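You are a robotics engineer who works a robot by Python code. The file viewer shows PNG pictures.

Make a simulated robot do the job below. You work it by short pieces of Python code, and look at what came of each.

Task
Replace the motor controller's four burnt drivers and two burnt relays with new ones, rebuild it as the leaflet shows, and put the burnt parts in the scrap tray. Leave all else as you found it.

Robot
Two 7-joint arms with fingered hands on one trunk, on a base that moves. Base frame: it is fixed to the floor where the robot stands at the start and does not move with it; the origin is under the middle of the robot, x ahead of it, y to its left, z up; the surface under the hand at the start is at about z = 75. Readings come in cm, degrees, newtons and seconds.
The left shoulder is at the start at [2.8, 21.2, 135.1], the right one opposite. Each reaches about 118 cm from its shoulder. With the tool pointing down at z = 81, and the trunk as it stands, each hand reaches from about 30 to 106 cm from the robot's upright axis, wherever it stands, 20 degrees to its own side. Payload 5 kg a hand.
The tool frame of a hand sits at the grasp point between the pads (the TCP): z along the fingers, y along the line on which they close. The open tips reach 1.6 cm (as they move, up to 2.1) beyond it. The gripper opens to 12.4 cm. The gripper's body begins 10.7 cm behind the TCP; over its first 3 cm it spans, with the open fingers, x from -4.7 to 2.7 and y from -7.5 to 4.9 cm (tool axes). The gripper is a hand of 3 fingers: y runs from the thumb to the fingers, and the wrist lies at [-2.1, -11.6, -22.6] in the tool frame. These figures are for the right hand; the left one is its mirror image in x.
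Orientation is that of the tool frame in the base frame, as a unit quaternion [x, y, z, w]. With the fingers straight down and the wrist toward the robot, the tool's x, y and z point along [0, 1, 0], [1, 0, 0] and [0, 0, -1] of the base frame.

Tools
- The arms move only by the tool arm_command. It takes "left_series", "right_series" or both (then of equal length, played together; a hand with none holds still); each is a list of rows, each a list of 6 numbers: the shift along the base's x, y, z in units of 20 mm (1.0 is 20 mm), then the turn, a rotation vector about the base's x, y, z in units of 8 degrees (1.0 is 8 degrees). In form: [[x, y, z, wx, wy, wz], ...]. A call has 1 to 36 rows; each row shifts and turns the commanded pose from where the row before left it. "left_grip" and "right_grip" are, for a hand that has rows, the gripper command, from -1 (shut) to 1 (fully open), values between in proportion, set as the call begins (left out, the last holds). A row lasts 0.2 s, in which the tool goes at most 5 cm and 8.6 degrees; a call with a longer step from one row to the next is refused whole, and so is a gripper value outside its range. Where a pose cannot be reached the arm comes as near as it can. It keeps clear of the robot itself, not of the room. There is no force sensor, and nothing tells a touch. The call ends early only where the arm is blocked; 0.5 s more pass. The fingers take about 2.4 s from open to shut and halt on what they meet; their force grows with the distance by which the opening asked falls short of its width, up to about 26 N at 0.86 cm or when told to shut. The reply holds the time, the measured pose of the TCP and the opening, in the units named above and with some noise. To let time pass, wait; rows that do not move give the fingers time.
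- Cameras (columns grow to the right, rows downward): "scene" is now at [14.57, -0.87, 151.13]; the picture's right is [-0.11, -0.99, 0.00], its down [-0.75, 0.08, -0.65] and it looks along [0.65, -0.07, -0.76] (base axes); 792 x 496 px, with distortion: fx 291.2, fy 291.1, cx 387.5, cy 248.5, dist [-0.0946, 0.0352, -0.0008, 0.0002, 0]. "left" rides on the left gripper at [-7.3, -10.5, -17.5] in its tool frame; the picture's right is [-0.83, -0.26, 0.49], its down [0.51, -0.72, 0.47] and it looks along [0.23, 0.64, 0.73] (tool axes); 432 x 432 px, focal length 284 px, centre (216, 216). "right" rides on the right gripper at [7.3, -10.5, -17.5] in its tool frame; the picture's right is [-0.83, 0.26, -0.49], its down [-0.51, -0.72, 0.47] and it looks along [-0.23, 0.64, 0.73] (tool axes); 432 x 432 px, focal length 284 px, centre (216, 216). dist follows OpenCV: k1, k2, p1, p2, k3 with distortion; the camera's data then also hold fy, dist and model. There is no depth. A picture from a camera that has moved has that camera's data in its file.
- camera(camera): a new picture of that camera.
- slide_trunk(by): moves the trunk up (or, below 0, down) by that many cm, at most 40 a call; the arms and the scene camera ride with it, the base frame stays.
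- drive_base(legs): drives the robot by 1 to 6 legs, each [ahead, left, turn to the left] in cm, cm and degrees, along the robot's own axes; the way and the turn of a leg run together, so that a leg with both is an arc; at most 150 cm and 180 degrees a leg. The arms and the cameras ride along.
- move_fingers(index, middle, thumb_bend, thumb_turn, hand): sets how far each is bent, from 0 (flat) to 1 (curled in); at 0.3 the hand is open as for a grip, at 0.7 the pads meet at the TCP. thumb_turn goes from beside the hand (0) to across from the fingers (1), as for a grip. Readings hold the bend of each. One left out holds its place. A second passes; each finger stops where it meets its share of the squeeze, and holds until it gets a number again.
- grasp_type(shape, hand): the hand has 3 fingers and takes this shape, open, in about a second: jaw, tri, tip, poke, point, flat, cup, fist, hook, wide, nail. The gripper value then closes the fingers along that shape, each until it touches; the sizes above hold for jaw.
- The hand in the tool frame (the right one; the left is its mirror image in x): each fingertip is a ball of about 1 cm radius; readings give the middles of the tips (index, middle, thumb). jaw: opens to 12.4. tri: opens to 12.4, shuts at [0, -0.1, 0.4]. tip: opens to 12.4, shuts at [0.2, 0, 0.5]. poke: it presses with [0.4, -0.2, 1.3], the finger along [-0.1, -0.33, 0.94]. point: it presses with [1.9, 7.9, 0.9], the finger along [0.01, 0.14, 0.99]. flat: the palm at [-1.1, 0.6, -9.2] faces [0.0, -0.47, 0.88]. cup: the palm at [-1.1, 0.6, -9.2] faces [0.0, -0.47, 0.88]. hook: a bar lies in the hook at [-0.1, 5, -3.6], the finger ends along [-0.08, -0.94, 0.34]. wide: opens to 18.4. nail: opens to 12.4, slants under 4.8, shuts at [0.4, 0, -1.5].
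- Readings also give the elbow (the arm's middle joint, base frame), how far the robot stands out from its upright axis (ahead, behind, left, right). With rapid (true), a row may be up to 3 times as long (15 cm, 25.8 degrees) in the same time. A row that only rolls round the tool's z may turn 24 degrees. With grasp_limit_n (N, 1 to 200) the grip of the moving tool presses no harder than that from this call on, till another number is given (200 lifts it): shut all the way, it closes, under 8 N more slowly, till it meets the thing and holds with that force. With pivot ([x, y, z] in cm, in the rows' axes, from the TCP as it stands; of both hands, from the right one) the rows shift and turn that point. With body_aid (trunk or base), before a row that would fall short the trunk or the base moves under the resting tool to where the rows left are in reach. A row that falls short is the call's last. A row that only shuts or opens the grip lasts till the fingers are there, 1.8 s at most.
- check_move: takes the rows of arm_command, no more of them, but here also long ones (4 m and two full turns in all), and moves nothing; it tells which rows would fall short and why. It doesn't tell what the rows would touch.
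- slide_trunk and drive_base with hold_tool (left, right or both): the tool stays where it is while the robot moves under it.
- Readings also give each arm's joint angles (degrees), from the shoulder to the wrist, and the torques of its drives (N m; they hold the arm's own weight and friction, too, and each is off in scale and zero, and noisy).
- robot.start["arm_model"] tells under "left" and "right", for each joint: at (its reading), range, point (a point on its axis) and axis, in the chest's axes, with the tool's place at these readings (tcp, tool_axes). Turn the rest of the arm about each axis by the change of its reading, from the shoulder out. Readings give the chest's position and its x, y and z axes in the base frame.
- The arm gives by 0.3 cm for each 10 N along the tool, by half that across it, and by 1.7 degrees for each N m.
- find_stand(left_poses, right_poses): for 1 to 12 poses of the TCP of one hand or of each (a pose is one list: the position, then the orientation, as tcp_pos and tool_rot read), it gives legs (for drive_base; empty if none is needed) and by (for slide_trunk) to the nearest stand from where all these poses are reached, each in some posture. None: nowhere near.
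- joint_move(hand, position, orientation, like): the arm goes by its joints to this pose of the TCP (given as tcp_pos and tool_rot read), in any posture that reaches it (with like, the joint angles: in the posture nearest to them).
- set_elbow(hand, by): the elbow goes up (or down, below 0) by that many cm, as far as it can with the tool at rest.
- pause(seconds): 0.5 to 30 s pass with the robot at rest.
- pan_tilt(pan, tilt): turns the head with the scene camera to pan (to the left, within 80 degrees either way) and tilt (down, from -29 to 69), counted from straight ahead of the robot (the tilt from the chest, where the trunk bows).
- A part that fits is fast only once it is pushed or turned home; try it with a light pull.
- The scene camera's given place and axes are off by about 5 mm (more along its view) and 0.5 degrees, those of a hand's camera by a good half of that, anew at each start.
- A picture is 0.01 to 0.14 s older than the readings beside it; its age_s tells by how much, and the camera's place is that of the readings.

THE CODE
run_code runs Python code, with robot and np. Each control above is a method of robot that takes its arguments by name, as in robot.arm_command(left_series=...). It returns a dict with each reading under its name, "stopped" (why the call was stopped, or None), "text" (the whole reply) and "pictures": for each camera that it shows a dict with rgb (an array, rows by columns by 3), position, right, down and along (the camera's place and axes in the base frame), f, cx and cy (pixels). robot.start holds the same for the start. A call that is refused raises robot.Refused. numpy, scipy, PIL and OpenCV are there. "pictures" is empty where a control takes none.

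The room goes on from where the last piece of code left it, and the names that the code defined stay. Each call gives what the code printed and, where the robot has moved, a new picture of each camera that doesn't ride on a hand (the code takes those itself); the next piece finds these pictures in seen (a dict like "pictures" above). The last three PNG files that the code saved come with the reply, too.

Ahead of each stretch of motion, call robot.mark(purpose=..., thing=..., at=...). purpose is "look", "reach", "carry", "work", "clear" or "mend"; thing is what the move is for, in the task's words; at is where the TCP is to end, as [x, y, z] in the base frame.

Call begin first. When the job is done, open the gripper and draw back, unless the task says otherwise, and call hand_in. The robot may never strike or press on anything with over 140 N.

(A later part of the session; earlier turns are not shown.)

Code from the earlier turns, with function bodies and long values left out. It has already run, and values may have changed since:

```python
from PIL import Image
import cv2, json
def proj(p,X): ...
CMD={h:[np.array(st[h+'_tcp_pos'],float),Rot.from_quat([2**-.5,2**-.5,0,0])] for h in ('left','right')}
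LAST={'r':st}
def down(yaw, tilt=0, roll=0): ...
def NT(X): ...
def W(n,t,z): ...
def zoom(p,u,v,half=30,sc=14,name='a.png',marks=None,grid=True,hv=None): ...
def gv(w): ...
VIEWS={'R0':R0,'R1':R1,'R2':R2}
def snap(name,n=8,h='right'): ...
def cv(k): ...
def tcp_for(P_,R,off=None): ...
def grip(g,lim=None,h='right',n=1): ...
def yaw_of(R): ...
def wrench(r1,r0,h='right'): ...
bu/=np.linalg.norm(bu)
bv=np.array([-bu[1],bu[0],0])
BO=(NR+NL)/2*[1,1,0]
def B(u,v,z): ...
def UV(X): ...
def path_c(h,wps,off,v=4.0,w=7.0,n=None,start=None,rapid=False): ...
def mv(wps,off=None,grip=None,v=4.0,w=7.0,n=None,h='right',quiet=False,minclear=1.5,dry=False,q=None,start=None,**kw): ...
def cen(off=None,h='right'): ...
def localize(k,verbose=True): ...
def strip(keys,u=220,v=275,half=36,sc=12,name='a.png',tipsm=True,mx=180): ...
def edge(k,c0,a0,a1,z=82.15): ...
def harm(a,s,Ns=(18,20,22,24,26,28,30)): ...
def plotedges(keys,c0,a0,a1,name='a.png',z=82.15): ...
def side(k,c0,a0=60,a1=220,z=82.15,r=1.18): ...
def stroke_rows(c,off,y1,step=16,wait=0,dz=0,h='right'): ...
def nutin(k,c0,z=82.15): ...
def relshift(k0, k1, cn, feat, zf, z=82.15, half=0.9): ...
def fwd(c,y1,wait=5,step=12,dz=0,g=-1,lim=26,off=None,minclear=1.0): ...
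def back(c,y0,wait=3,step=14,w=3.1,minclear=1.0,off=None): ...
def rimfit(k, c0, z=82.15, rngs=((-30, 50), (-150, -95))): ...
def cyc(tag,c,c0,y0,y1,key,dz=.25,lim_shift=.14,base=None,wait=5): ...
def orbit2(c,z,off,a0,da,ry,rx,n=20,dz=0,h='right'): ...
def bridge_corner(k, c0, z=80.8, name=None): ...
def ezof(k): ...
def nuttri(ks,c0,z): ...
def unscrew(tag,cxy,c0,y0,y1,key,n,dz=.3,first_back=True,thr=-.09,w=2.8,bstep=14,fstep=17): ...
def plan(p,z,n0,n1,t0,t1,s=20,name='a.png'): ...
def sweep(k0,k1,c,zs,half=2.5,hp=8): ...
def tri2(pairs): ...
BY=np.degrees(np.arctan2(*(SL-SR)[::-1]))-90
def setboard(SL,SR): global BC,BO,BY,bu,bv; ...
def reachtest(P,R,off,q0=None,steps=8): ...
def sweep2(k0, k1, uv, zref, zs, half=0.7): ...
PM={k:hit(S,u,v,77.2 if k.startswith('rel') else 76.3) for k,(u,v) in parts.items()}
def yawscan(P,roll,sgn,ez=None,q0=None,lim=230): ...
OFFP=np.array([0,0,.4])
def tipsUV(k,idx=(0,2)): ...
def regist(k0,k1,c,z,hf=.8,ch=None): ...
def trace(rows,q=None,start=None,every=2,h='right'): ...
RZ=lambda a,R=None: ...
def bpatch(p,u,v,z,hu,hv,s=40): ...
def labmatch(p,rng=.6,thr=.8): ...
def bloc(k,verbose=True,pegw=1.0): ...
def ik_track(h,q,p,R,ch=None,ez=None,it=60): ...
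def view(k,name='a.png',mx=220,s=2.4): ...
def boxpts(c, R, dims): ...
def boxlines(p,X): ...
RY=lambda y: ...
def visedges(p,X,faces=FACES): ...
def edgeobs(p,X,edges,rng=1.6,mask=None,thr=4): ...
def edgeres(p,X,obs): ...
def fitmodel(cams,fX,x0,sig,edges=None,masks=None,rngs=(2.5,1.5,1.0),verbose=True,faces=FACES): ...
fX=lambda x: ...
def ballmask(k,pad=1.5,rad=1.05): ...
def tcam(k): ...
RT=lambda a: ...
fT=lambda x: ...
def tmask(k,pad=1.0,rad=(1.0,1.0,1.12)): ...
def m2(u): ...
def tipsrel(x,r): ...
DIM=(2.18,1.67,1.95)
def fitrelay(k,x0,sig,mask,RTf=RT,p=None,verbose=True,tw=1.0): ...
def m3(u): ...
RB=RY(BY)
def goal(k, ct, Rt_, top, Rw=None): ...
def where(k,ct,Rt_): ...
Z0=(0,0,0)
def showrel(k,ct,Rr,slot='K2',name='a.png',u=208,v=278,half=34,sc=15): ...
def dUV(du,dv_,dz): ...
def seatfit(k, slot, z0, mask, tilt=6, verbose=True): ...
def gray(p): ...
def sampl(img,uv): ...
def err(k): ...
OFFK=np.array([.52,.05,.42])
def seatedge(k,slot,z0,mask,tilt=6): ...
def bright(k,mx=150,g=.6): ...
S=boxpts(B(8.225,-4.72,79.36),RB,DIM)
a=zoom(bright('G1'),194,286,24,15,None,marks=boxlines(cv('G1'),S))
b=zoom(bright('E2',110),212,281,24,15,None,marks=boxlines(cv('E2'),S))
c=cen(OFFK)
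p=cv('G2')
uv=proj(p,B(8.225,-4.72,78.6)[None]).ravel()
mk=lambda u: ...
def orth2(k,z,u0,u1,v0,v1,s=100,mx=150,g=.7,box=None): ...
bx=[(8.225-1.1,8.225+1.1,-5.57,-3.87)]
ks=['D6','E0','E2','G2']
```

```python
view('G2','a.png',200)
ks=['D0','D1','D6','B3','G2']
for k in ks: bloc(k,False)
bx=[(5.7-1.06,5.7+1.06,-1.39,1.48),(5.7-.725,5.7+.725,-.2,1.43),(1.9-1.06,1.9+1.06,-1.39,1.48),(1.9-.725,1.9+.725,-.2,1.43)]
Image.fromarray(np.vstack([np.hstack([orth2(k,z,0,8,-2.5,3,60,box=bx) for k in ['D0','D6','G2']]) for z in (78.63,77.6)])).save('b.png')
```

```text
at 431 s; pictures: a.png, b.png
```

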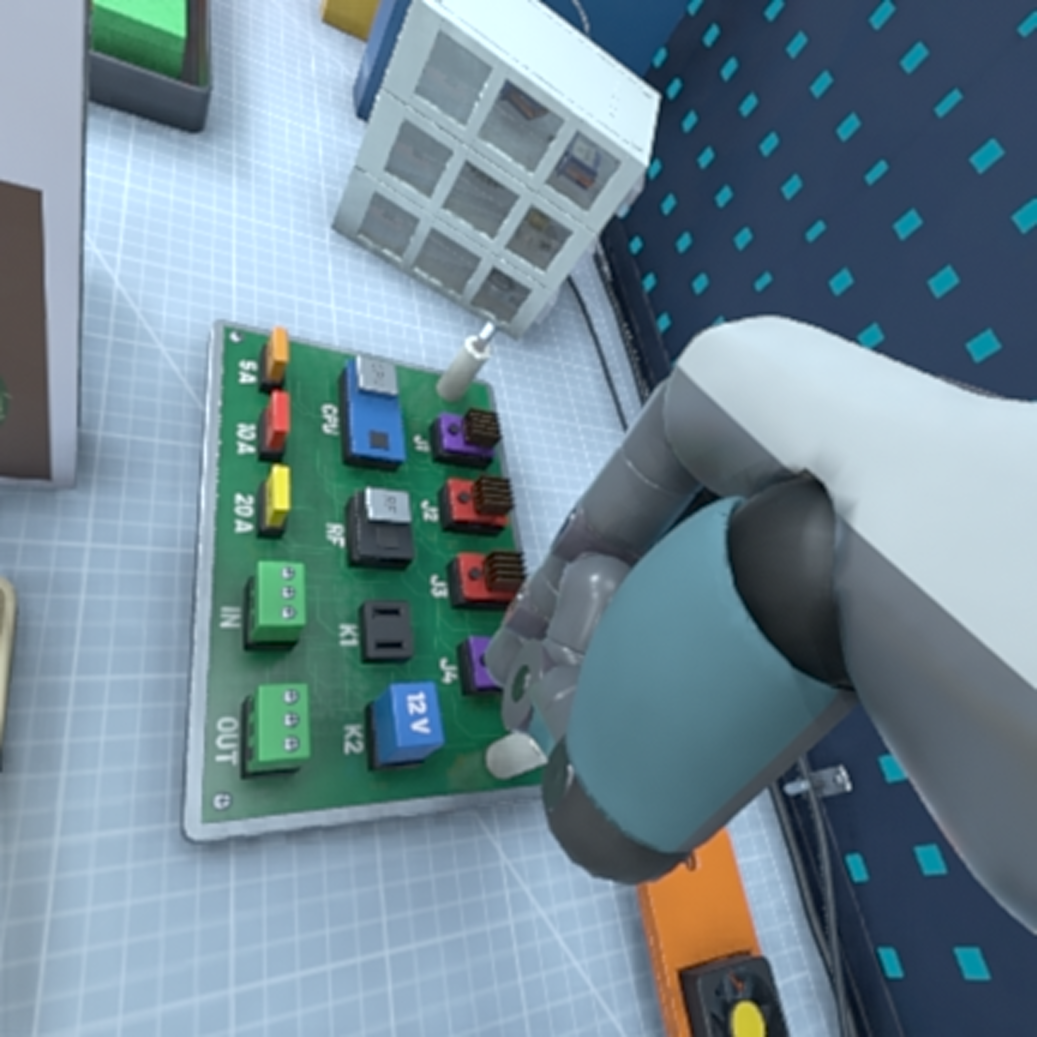

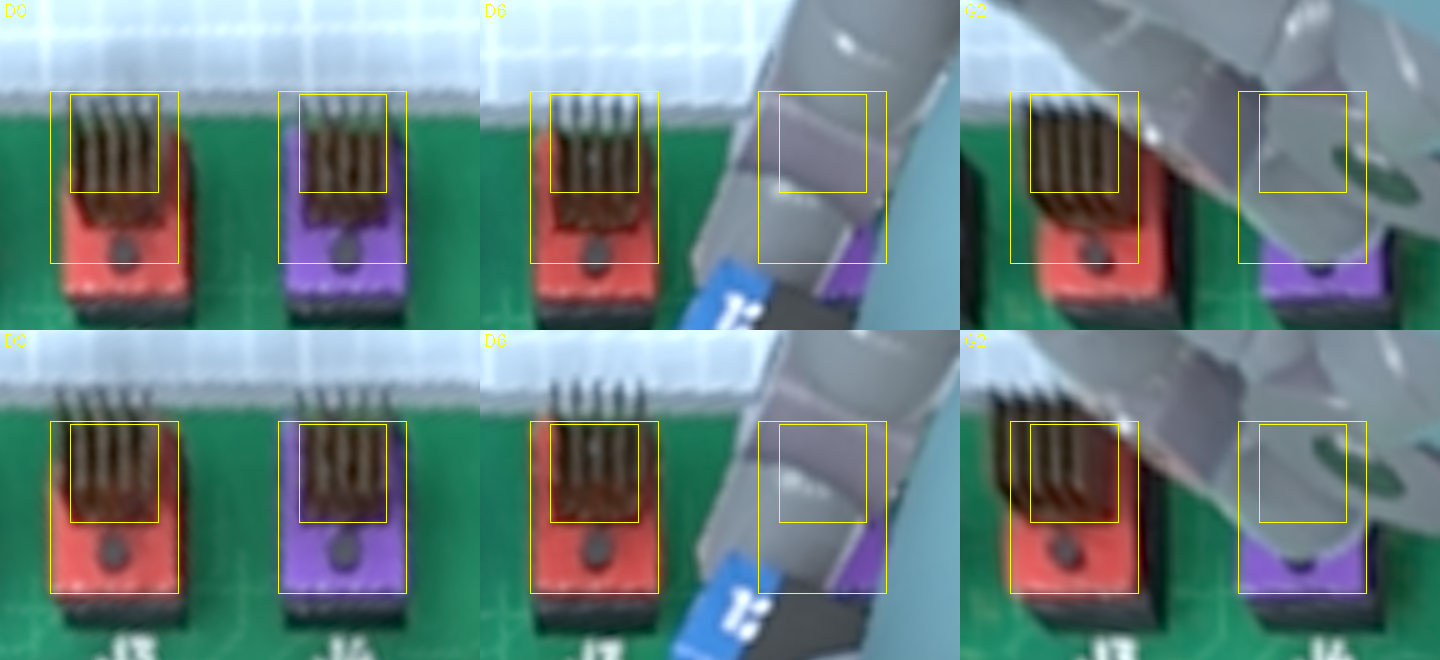

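```python
RJ={'J4':down(BY,0,12),'J3':down(BY,0,10),'J2':down(BY,0,18),'J1':down(BY,0,25)}
mv([(B(5.7,.6,83.6),RJ['J4']),(B(5.7,.6,78.8),RJ['J4'])],OFFP,dry=True)
robot.mark(purpose='reach',thing='burnt driver J4',at=tcp_for(B(5.7,.6,78.8),RJ['J4'],OFFP).round(1).tolist())
r=mv([(B(5.7,.6,83.8),RJ['J4'])],OFFP,w=8)
r=robot.grasp_type(shape='tip',hand='right'); LAST['r']=r; print(r['right_fingertips'],r['right_bend'])
snap('G3',8); bloc('G3'); view('G3','a.png',200)
```

```text
sim rows 12 min clear (4.6, 'book', 14) at 11 ikerr 0.0 limit margin [86. 78. 50. 61. 60. 76. 94.] end q [ 75.  55. -90.  79.  42. -36.  78.] elbow [ 69.4  -5.3 120.7]
sim rows 10 min clear (5.8, 'book', 14) at 8 ikerr 0.0 limit margin [87. 81. 50. 61. 61. 75. 97.] end q [ 78.  58. -89.  83.  44. -40.  75.] elbow [ 69.1  -6.9 122.9]
right t 433.5 tcp [112.26, -14.9, 84.19] err [-0.04  0.08 -0.  ] [ 0.1  0.2 -0.7] w 0.0 elbow [61.2, -32.59, 122.45] q [77.6, 57.6, -88.1, 83.7, 44.2, -41.3, 75.8]
   tips [0.42, 0.12, 0.42] [0.91, -0.43, -5.04] tq [31.32, 13.05, 19.56, 1.29, -0.58, 0.28, 0.33]
[[0.01, 6.47, 0.5], [-1.32, -0.4, -5.63], [0.15, -6.89, 0.32]] [0.33, 0.93, 0.32, 0.97]
G3 labels 6 rms px 0.08 tcp uv [ 5.75  0.5  84.23] true-cmd uvz [-0.04 -0.1   0.04] rot [-0.06  0.42 -0.29]
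at 435 s; pictures: scene, a.png
```

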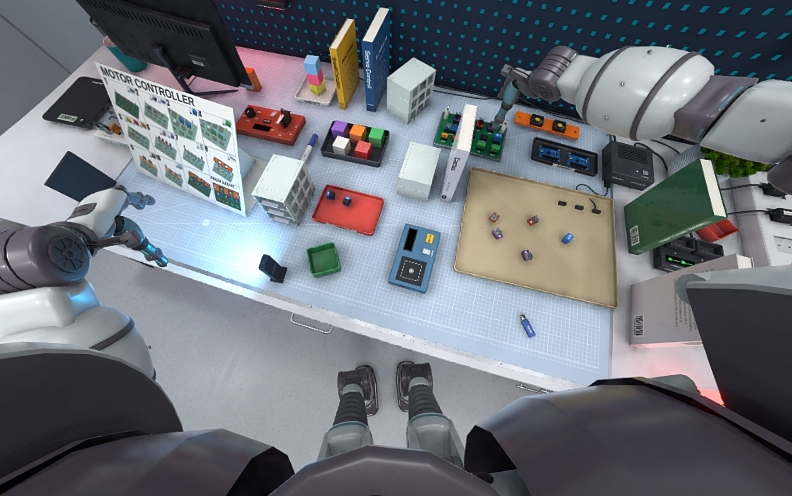

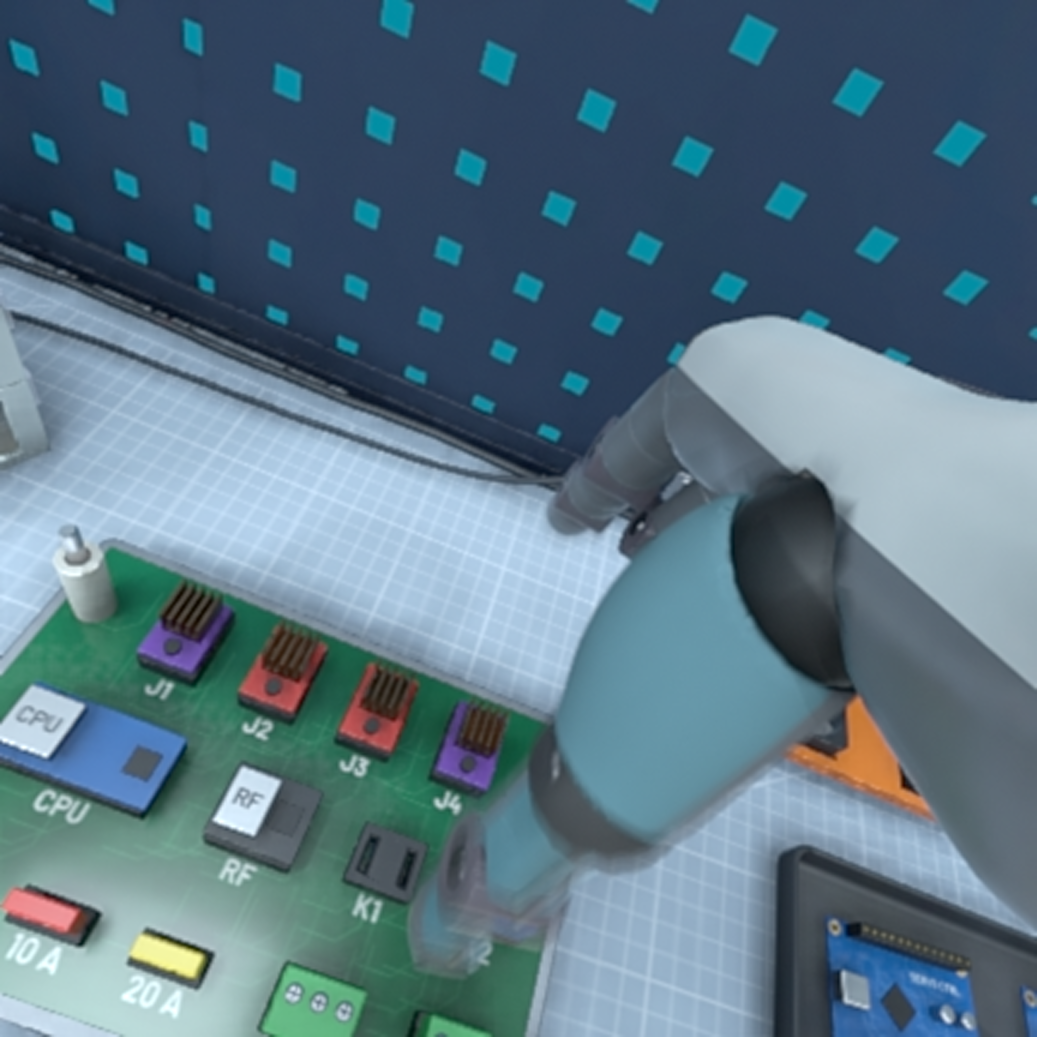

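```python
e_=err('G3')
r=mv([(B(5.7,.62,81.0)-e_,None)],OFFP,n=11,grip=gv(2.6))
snap('G4',8); bloc('G4'); print(tipsUV('G4'))
def drvpts(c,R):
    # c: middle of the driver's board top; returns board box and heat-sink box
    return np.vstack([boxpts(c,R,(2.06,2.87,.25)),boxpts(np.array(c)+R.apply([0,.57,1.03]),R,(1.45,1.55,1.03))])
def drvlines(p,X): return boxlines(p,X[:8])+boxlines(p,X[8:])
p=cv('G4'); X=drvpts(B(5.7,.05,77.6),RB); uv=proj(p,X[8:]).mean(0)
zoom(bright('G4'),uv[0],uv[1],36,14,'a.png',marks=drvlines(p,X));
```

```text
sim rows 11 min clear (5.0, 'book', 14) at 9 ikerr 0.01 limit margin [ 93.  79.  59.  61. 120.  75.  96.] end q [ 76.  56. -88.  81.  43. -38.  76.] elbow [ 69.2  -6.  121.4]
right t 439.5 tcp [112.4, -14.97, 81.39] err [0.   0.09 0.04] [-0.1  0.4 -0.4] w 2.64 elbow [62.09, -31.99, 121.53] q [76.5, 56.1, -89.4, 81.0, 42.8, -38.8, 76.9]
   tips [0.2, 2.33, 0.49] [-0.03, -2.37, 0.31] tq [31.21, 12.82, 18.81, 2.02, -0.49, 0.19, 0.33]
G4 labels 7 rms px 0.1 tcp uv [ 5.82  0.66 81.41] true-cmd uvz [ 0.   -0.06  0.06] rot [-0.05  0.44 -0.29]
[array([ 5.54,  2.99, 80.96]), array([ 5.78, -1.71, 81.12])]
zoom origin 171 256 scale 14
at 439 s; pictures: scene, a.png
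```

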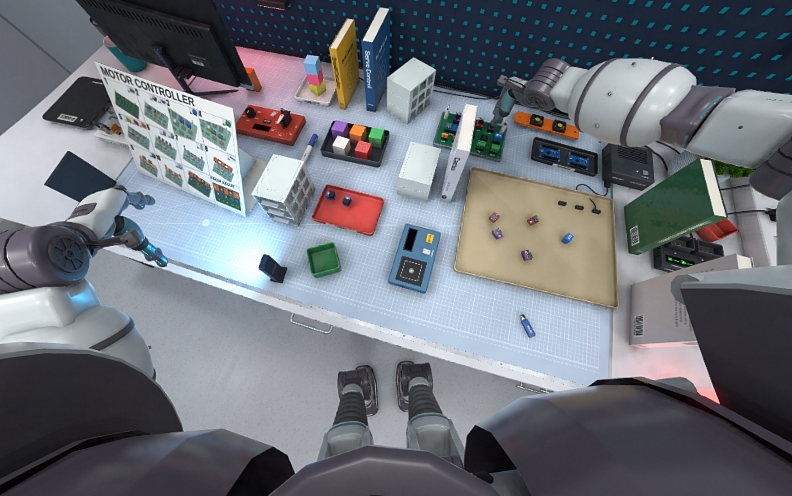

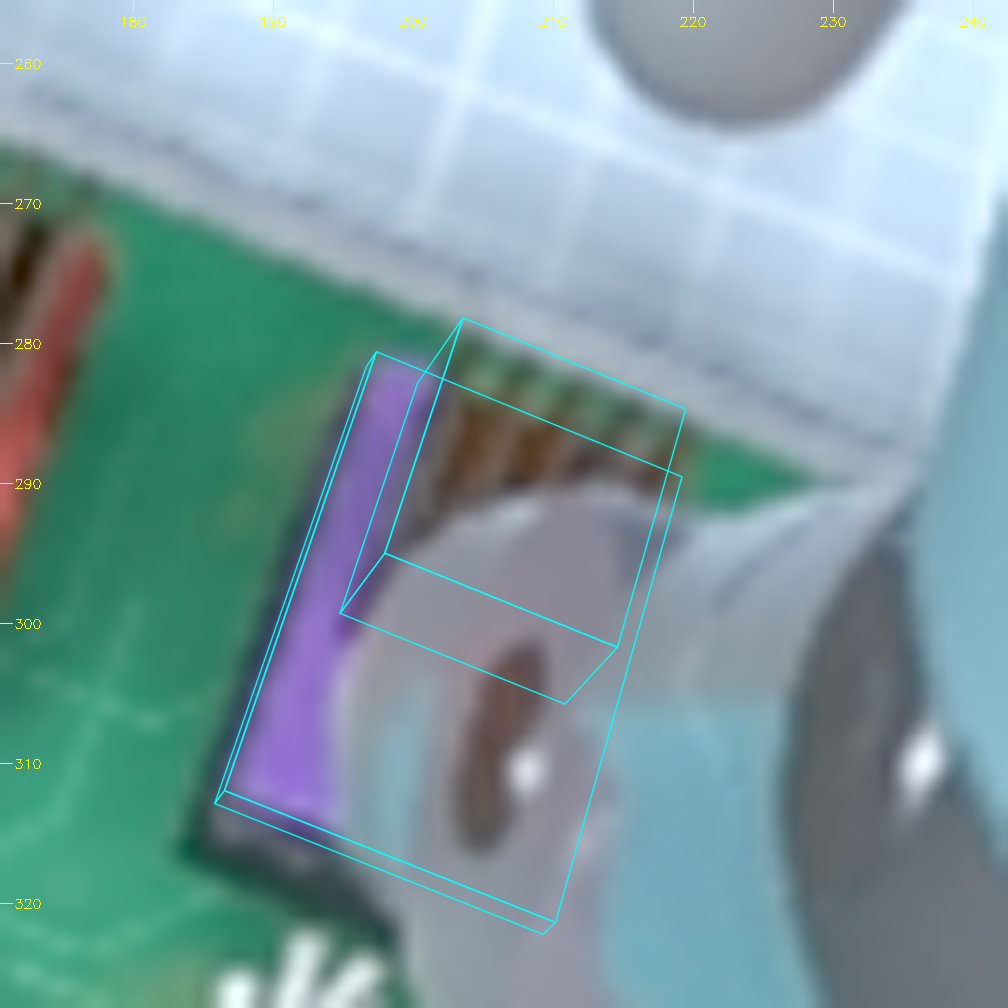

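```python
OFFD=np.array([.15,-.03,.38])
e_=err('G4'); RD=down(BY-4,0,12)
r=mv([(B(5.7,.6,79.8)-e_,RD),(B(5.7,.6,78.74)-e_,RD)],OFFD,v=[1.0,.6]); rF=r
snap('G5',6); bloc('G5'); print(tipsUV('G5'))
r=grip(-1,12)
snap('G6',6); bloc('G6'); print(tipsUV('G6'),wrench(r,rF)[0])
strip(['G5','G6'],215,283,36,10)
```

```text
sim rows 5 min clear (4.6, 'book', 14) at 2 ikerr 0.01 limit margin [ 94.  78.  58.  64. 122.  75.  89.] end q [ 74.  55. -89.  79.  39. -39.  83.] elbow [ 69.3  -5.2 120.2]
right t 440.7 tcp [112.25, -15.16, 79.05] err [-0.06 -0.02  0.03] [ 0.1  0.4 -0.4] w 2.76 elbow [62.22, -30.98, 119.7] q [74.0, 54.6, -88.1, 79.5, 39.0, -40.2, 82.5]
   tips [0.2, 2.2, 0.55] [-0.03, -2.37, 0.31] tq [31.33, 14.72, 18.57, 2.74, -0.55, 0.27, 0.26]
G5 labels 6 rms px 0.1 tcp uv [ 5.91  0.62 79.12] true-cmd uvz [-0.01 -0.05  0.1 ] rot [ 0.16  0.48 -0.18]
[array([ 5.77,  2.83, 78.6 ]), array([ 5.71, -1.74, 78.83])]
grip 442.4 1.21 [[0.33, 1.25, 0.47], [-1.28, -0.46, -6.32], [0.01, -1.79, 0.22]] [112.26, -15.09, 79.11] None
G6 labels 7 rms px 0.1 tcp uv [ 5.89  0.53 79.09] true-cmd uvz [-0.03 -0.14  0.07] rot [ 0.18  0.53 -0.18]
[array([ 5.56,  1.8 , 78.69]), array([ 5.7 , -1.25, 78.89])] [ 3.31 -1.05 -2.79  0.26  0.69  0.25]
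zoom origin 179 247 scale 10
zoom origin 179 247 scale 10
at 442 s; pictures: scene, a.png
```

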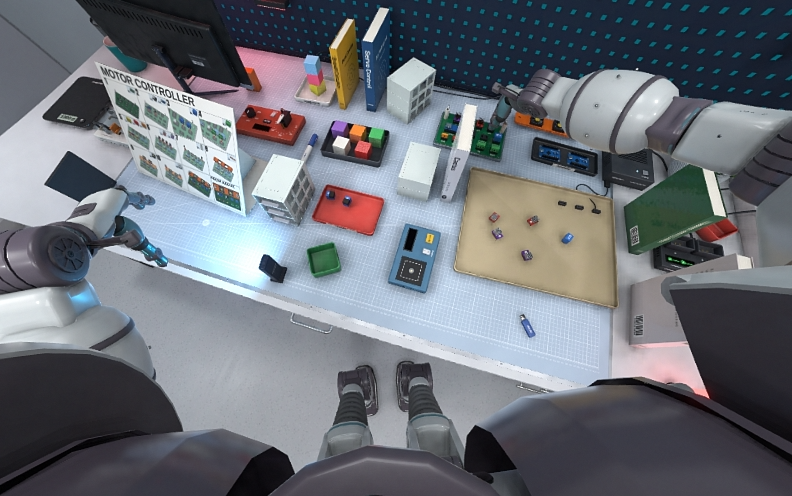

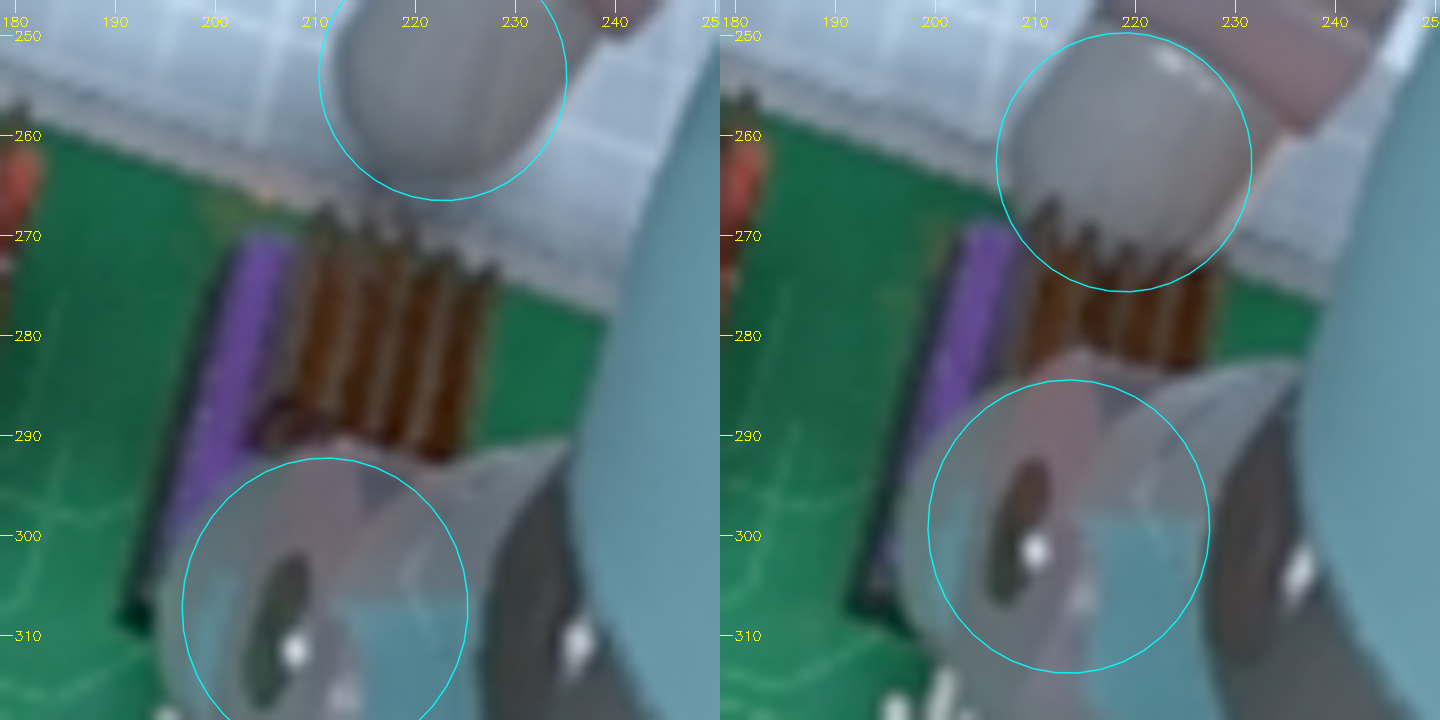

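```python
robot.mark(purpose='work',thing='pull burnt driver J4 out of its socket',at=(CMD['right'][0]+[0,0,1.3]).round(1).tolist())
r=mv([(CMD['right'][0]+[0,0,.55],None)],Z0,n=4)
snap('G7',6); bloc('G7'); print(tipsUV('G7'),wrench(r,rF)[0])
strip(['G6','G7'],215,283,36,10)
```

```text
sim rows 4 min clear (4.6, 'book', 14) at 0 ikerr 0.0 limit margin [ 96.  78.  59.  64. 125.  75.  90.] end q [ 74.  55. -88.  80.  39. -40.  82.] elbow [ 69.2  -5.4 120.3]
right t 443.7 tcp [112.34, -14.92, 79.39] err [ 0.03  0.22 -0.18] [ 0.1  0.5 -0.4] w 1.17 elbow [62.17, -31.26, 120.17] q [74.1, 54.8, -87.9, 80.0, 39.0, -40.6, 82.5]
   tips [0.3, 1.25, 0.51] [0.01, -1.79, 0.22] tq [39.33, 14.15, 25.65, 2.45, -1.25, 1.41, 0.6]
G7 labels 7 rms px 0.1 tcp uv [ 5.86  0.59 79.26] true-cmd uvz [-0.06 -0.08 -0.3 ] rot [ 0.09  0.55 -0.15]
[array([ 5.56,  1.86, 78.81]), array([ 5.68, -1.19, 79.07])] [7.   0.   7.35 0.05 0.61 0.01]
zoom origin 179 247 scale 10
zoom origin 179 247 scale 10
at 444 s; pictures: scene, a.png
```

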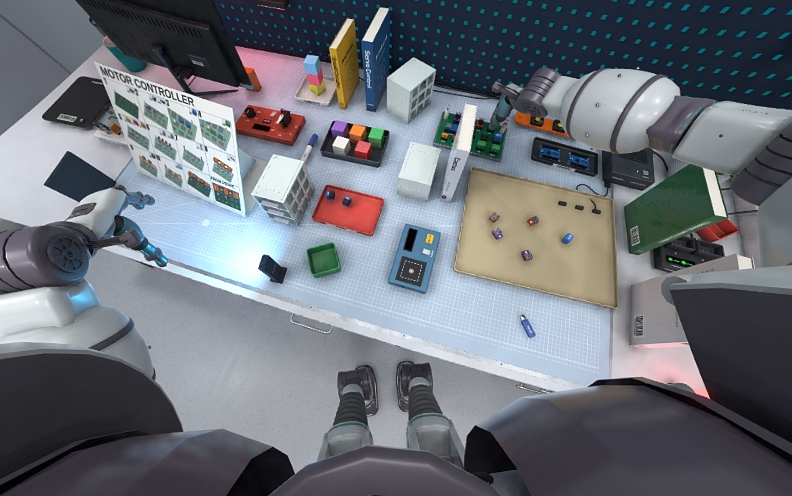

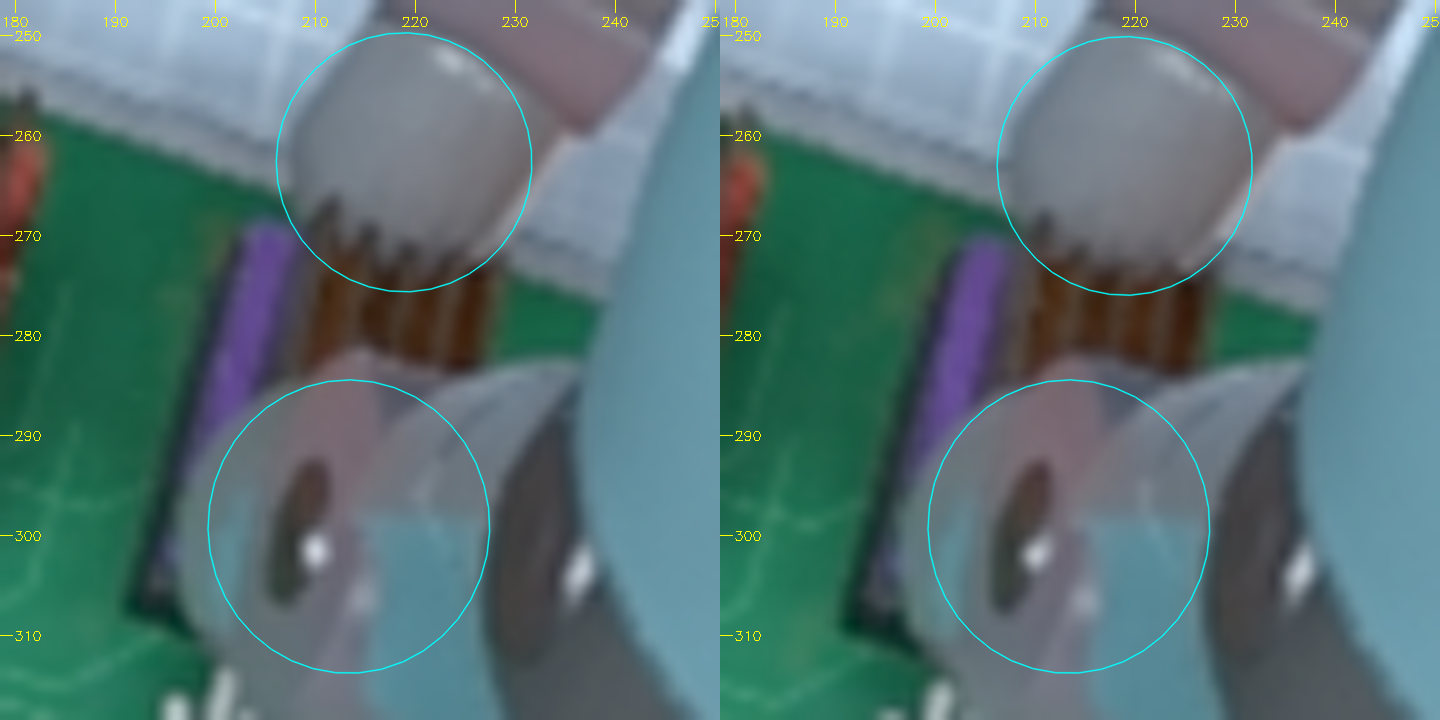

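```python
c=cen(OFFD)
r=mv([(c+[0,0,.1],RZ(-3,RD)),(c+[0,0,.2],RZ(2,RD)),(c+[0,0,.28],RD)],OFFD,n=5)
snap('G8',6); localize('G8'); bloc('G8'); print(tipsUV('G8'),wrench(r,rF)[0])
strip(['G7','G8'],215,283,36,10)
```

```text
sim rows 5 min clear (4.6, 'book', 14) at 0 ikerr 0.01 limit margin [ 96.  78.  59.  64. 124.  73.  87.] end q [ 74.  55. -88.  80.  39. -40.  82.] elbow [ 69.2  -5.5 120.4]
right t 445.2 tcp [112.34, -14.97, 79.55] err [ 0.03  0.17 -0.3 ] [-0.2  0.2 -0.6] w 1.11 elbow [62.24, -31.15, 120.59] q [74.7, 54.9, -88.9, 80.3, 38.4, -40.6, 83.7]
   tips [0.3, 1.25, 0.51] [-0.13, -1.72, 0.43] tq [39.11, 14.97, 24.05, 2.14, -1.14, 1.04, 0.55]
G8 pegs 22 rms 0.83 dv [-0.1  -0.15  0.08 -0.06  0.01  0.08] true [112.31 -15.02  79.59] true-cmd [-0.01  0.12 -0.26] [-0.05  0.24 -0.6 ]
G8 labels 7 rms px 0.08 tcp uv [ 5.85  0.64 79.59] true-cmd uvz [-0.08 -0.04 -0.26] rot [ 0.01  0.23 -0.43]
[array([ 5.55,  1.91, 79.14]), array([ 5.75, -1.08, 79.14])] [ 5.68 -0.66  7.05  0.09  0.68 -0.  ]
zoom origin 179 247 scale 10
zoom origin 179 247 scale 10
at 445 s; pictures: scene, a.png
```

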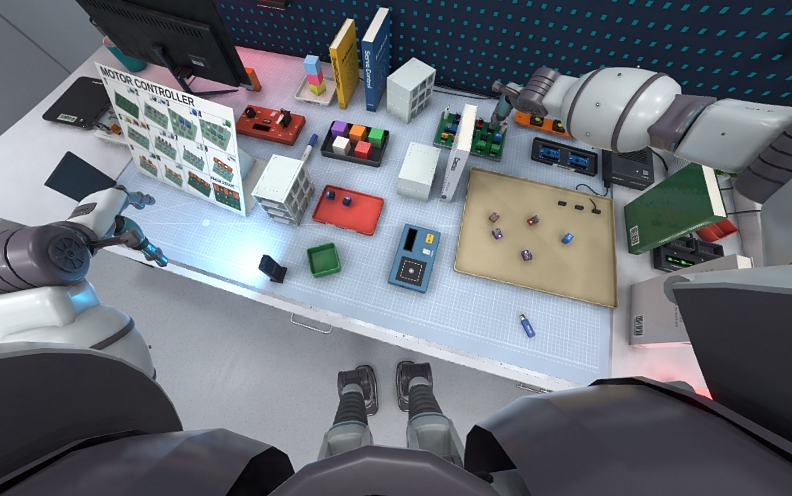

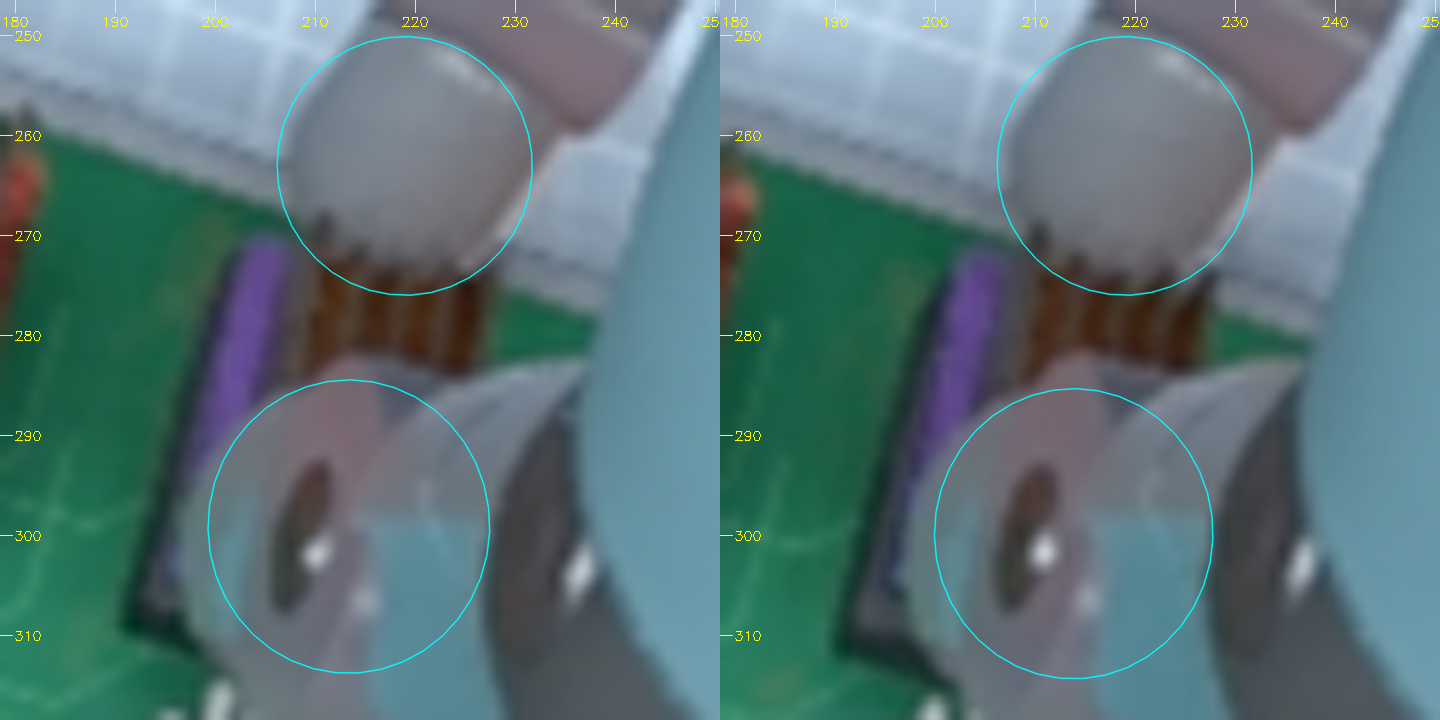

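```python
r=mv([(CMD['right'][0]+[0,0,.6],None)],Z0,n=4,grip=-1,grasp_limit_n=16)
snap('G9',6); bloc('G9'); print(tipsUV('G9'),wrench(r,rF)[0])
strip(['G8','G9'],215,283,36,10)
```

```text
sim rows 4 min clear (4.7, 'book', 14) at 0 ikerr 0.01 limit margin [ 95.  78.  58.  63. 124.  75.  89.] end q [ 75.  55. -89.  81.  40. -40.  82.] elbow [ 69.3  -5.6 121. ]
right t 446.4 tcp [112.33, -15.11, 80.5] err [0.02 0.03 0.05] [-0.2  0.2 -0.7] w 1.12 elbow [62.08, -31.56, 120.98] q [75.1, 55.3, -88.7, 80.9, 39.1, -41.2, 83.1]
   tips [0.31, 1.42, 0.56] [0.09, -1.83, 0.35] tq [31.18, 12.55, 18.16, 1.22, -0.57, 0.38, 0.33]
G9 labels 7 rms px 0.11 tcp uv [ 5.89  0.63 80.43] true-cmd uvz [-0.03 -0.04 -0.02] rot [-0.04  0.27 -0.47]
[array([ 5.59,  2.08, 79.94]), array([ 5.59, -1.18, 80.11])] [ 8.36  0.09 -5.19  0.06  0.96  0.02]
zoom origin 179 247 scale 10
zoom origin 179 247 scale 10
at 446 s; pictures: scene, a.png
```

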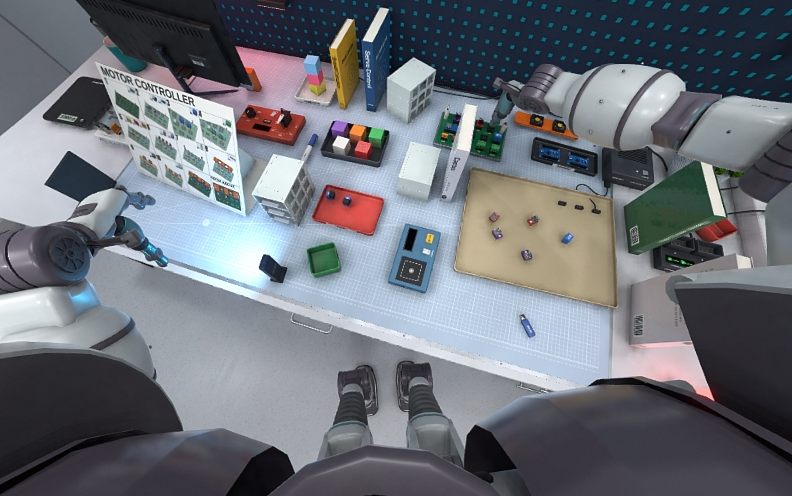

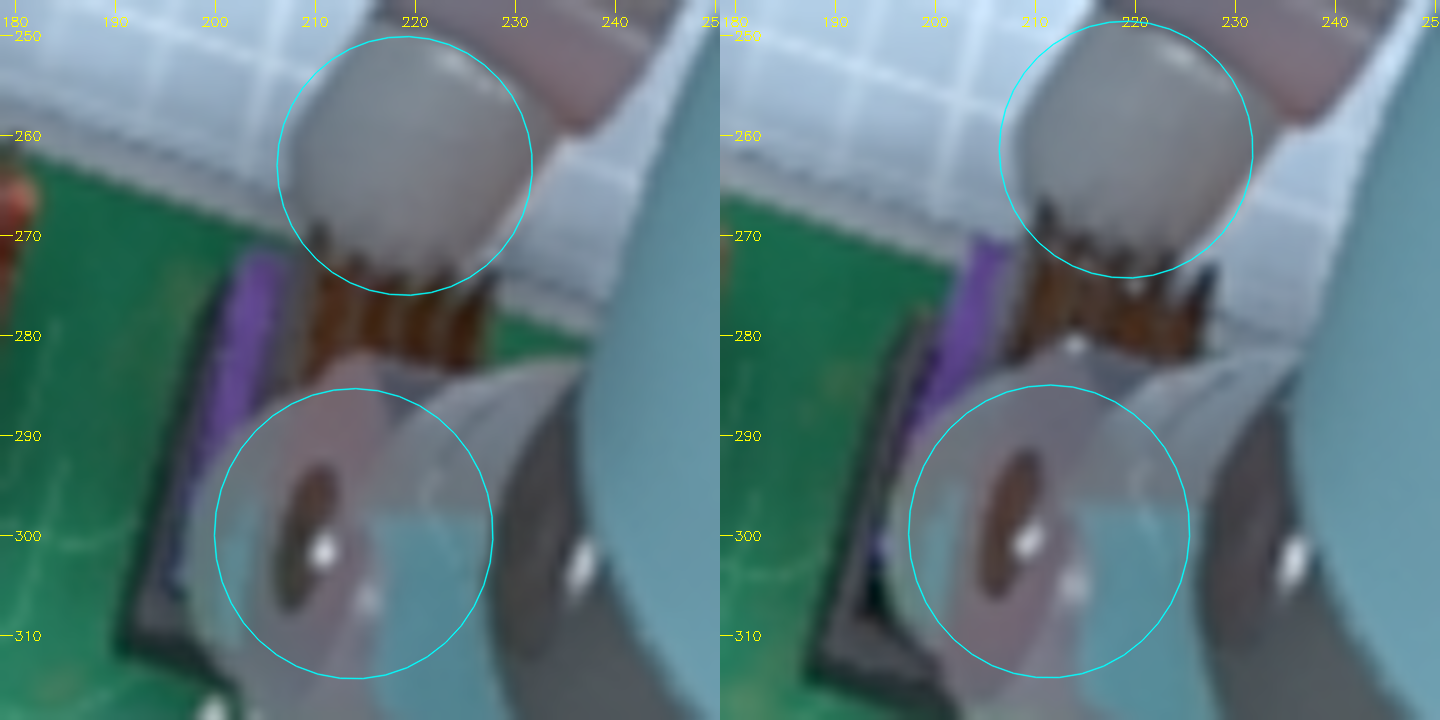

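```python
c=cen(OFFD); print(NT(c),NT(PM['relB']))
wps=[(c+[0,0,3.5],None),(W(99,25,86),down(-18,0,12)),(W(80,23,86.5),down(-3,0,12)),(W(67.5,35,85),down(-3,0,12)),(W(67.2,50,83.5),down(-10,0,12)),(W(69,59,80.5),down(-18,0,12)),(W(69,59,77.55),None)]
q,e=mv(wps,OFFD,v=[3,4.6,4.6,4.6,4.6,4,1.3],dry=True)
rows,end=path_c('right',wps,OFFD,[3,4.6,4.6,4.6,4.6,4,1.3],7.0); trace(rows,every=3)
pb=np.r_[PM['relB'][:2],0]
for roll in (20,15):
  w2=[(W(69,59,81),None),(W(66.5,46,84.5),down(0,0,roll)),(W(66.5,32,85),down(50,0,roll)),(W(70,18,85),down(110,0,roll)),(W(73,8,84),down(170,0,roll)),(pb+[0,0,81.5],down(220,0,roll)),(pb+[0,0,77.3],None)]
  rows2,end2=path_c('right',w2,OFFP,4.6,8.0,start=end); trace(rows2,q=q,start=end,every=3)
```

```text
[109.6  28.8  80.1] [75.1  2.6 77.2]
sim rows 24 min clear (3.5, 'cab1', 18) at 23 ikerr 0.0 limit margin [ 92.  57.  52.   7. 122.  30.  61.] end q [ 61.  34. -91. 115.   8. -83. 111.] elbow [ 68.    8.6 106.9]
0 [109.7  28.6  82. ] -27 q [ 76  56 -89  82  40 -41  82] elbow [ 69.2  -6.1 121.7] (5.0, 'book', 14) 0.0
3 [102.9  26.1  86. ] -21 q [ 77  66 -89  96  41 -42  79] elbow [ 65.5 -12.3 124.9] (6.8, 'book', 14) 0.0
6 [90.3 22.8 86.7] -11 q [ 73  78 -91 113  34 -38  79] elbow [ 58.8 -19.3 128.3] (11.3, 'book', 14) 0.0
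9 [79.3 23.1 86.8] -3 q [ 69  84 -93 126  25 -36  81] elbow [ 54.7 -22.3 130.3] (11.2, 'book', 21) 0.0
12 [69.9 30.9 85.8] -3 q [ 64  77 -95 136  10 -51  95] elbow [ 57.9 -19.4 126. ] (4.6, 'book', 21) 0.0
15 [66.6 42.1 84.7] -6 q [ 63  60 -94 136   8 -70 102] elbow [ 64.5  -9.9 117.3] (5.2, 'book', 18) 0.0
18 [68.  54.1 82.9] -13 q [ 63  42 -91 125  11 -82 107] elbow [ 68.5   3.  110.5] (3.7, 'cab1', 21) 0.0
21 [69.  58.8 79.5] -18 q [ 62  34 -91 117   9 -84 111] elbow [ 68.3   8.5 107.4] (4.0, 'cab1', 18) 0.0
23 [69.  58.8 77.9] -18 q [ 61  34 -91 115   8 -83 111] elbow [ 68.    8.6 106.9] (3.5, 'cab1', 18) 0.0
0 [69.  58.9 80.1] -18 q [ 62  34 -90 117  10 -85 111] elbow [ 68.5   8.6 107.6] (4.4, 'cab1', 18) 0.0
3 [67.3 50.6 84.4] -6 q [ 63  51 -91 130  10 -69 104] elbow [ 67.   -3.7 113.7] (4.9, 'cab1', 21) 0.0
6 [66.3 41.9 85.1] 11 q [ 67  67 -96 132  15 -42  89] elbow [ 62.9 -13.9 121.6] (4.6, 'book', 18) 0.0
9 [66.2 36.6 85.3] 31 q [  81   73 -110  128   41  -23   52] elbow [ 61.8 -16.7 127.5] (4.5, 'book', 18) 0.0
12 [66.6 31.9 85.4] 50 q [ 100   73 -129  122  100  -19  -17] elbow [ 62.7 -16.5 131.9] (4.8, 'book', 18) 0.0
15 [67.7 27.1 85.4] 70 q [  96   74 -122  115  121  -37  -52] elbow [ 62.2 -16.9 131.2] (6.6, 'book', 18) 0.0
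18 [68.9 22.5 85.4] 89 q [  96   72 -120  109  125  -54  -71] elbow [ 63.3 -15.9 131.1] (9.3, 'book', 18) 0.0
21 [70.  18.4 85.4] 108 q [  97   70 -120  105  123  -67  -85] elbow [ 64.9 -14.4 131.1] (12.2, 'book', 17) 0.0
24 [71.  14.8 85.3] 128 q [  98   67 -121  103  117  -77  -97] elbow [ 66.2 -13.  131.3] (14.2, 'book', 17) 0.0
27 [71.9 11.5 84.9] 147 q [  99   66 -123  104  109  -84 -109] elbow [ 67.1 -12.  131.5] (13.6, 'book', 0) 0.0
30 [72.8  8.6 84.5] 167 q [ 100   65 -126  107   98  -89 -120] elbow [ 67.3 -11.7 131.7] (12.5, 'book', 0) 0.0
33 [73.8  5.9 84. ] -174 q [ 101   66 -129  112   85  -92 -132] elbow [ 66.8 -12.3 132.1] (12.5, 'book', 0) 0.0
36 [74.7  3.4 83.2] -155 q [ 103   68 -134  116   71  -92 -144] elbow [ 65.6 -13.8 132.4] (14.3, 'book', 0) 0.0
39 [75.   2.7 80. ] -140 q [ 101   68 -138  118   58  -89 -150] elbow [ 65.7 -13.6 131.5] (15.2, 'book', 2) 0.0
40 [75.   2.7 77.7] -140 q [  98   66 -138  115   58  -87 -149] elbow [ 66.6 -12.4 130.5] (15.0, 'book', 2) 0.0
0 [69.  58.9 80.1] -18 q [ 62  34 -90 117  10 -85 111] elbow [ 68.5   8.6 107.6] (4.4, 'cab1', 18) 0.0
3 [67.3 50.6 84.4] -6 q [ 64  49 -92 130  11 -73 103] elbow [ 67.7  -2.5 113.5] (5.0, 'cab1', 21) 0.0
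6 [66.3 42.  85.1] 11 q [ 67  65 -97 133  14 -49  87] elbow [ 63.7 -12.8 121. ] (5.0, 'book', 18) 0.0
9 [66.1 36.6 85.3] 31 q [  78   73 -106  130   33  -29   56] elbow [ 61.6 -16.7 126.7] (5.0, 'book', 18) 0.0
12 [66.6 31.9 85.4] 50 q [  97   75 -125  125   81  -20   -2] elbow [ 61.8 -17.3 131.2] (5.4, 'book', 18) 0.0
15 [67.6 27.1 85.4] 70 q [  96   76 -121  118  114  -34  -49] elbow [ 61.2 -17.9 131.4] (7.1, 'book', 18) 0.0
18 [68.8 22.5 85.4] 89 q [  96   75 -119  112  121  -50  -71] elbow [ 61.9 -17.2 131.3] (9.9, 'book', 18) 0.0
21 [70.  18.4 85.4] 108 q [  96   73 -118  107  121  -64  -87] elbow [ 63.3 -16.  131.3] (13.0, 'book', 17) 0.0
24 [71.  14.7 85.3] 128 q [  97   70 -119  105  116  -75 -100] elbow [ 64.6 -14.7 131.3] (15.1, 'book', 17) 0.0
27 [71.9 11.4 84.9] 147 q [  98   69 -121  106  109  -83 -113] elbow [ 65.5 -13.8 131.4] (15.5, 'book', 0) 0.0
30 [72.8  8.6 84.5] 167 q [  99   68 -123  108   99  -88 -125] elbow [ 65.8 -13.4 131.6] (14.4, 'book', 0) 0.0
33 [73.8  5.8 84. ] -174 q [ 100   69 -126  111   87  -91 -137] elbow [ 65.5 -13.9 131.9] (14.2, 'book', 0) 0.0
36 [74.7  3.4 83.2] -155 q [ 101   71 -130  115   73  -92 -150] elbow [ 64.3 -15.  132.1] (15.3, 'book', 0) 0.0
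39 [75.   2.6 80. ] -140 q [  99   70 -134  116   61  -89 -157] elbow [ 64.5 -14.8 131.2] (15.4, 'ferns', 21) 0.0
40 [75.   2.6 77.7] -140 q [  97   68 -134  114   61  -86 -156] elbow [ 65.5 -13.7 130.3] (15.4, 'ferns', 21) 0.0
at 446 s; pictures: none, as the robot has not moved
```

```python
robot.mark(purpose='carry',thing='burnt driver J4 to the scrap tray',at=tcp_for(W(69,59.3,77.55),down(-18,0,12),OFFD).round(1).tolist())
wps=[(c+[0,0,3.5],None),(W(99,25,86),down(-18,0,12)),(W(80,23,86.5),down(-3,0,12)),(W(67.5,35,85),down(-3,0,12)),(W(67.2,50,83.5),down(-10,0,12)),(W(69,59.3,80.5),down(-18,0,12)),(W(69,59.3,77.6),None)]
r=mv(wps,OFFD,v=[3,4.4,4.4,4.4,4.4,4,1.2],grip=-1,grasp_limit_n=10)
snap('H0',3); view('H0')
```

```text
sim rows 24 min clear (3.7, 'cab1', 18) at 23 ikerr 0.0 limit margin [ 92.  57.  52.   7. 122.  30.  61.] end q [ 61.  34. -91. 115.   8. -83. 111.] elbow [ 68.    8.9 106.9]
right t 451.7 tcp [86.37, 28.52, 78.03] err [0.07 0.06 0.09] [ 0.   0.1 -0.4] w 1.18 elbow [66.24, -17.56, 106.66] q [60.5, 33.2, -90.4, 115.0, 8.6, -83.7, 110.9]
   tips [0.33, 1.34, 0.36] [-0.04, -1.92, 0.42] tq [24.2, 4.83, 13.87, 9.69, -0.96, -0.6, 0.35]
at 452 s; pictures: scene, a.png
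```

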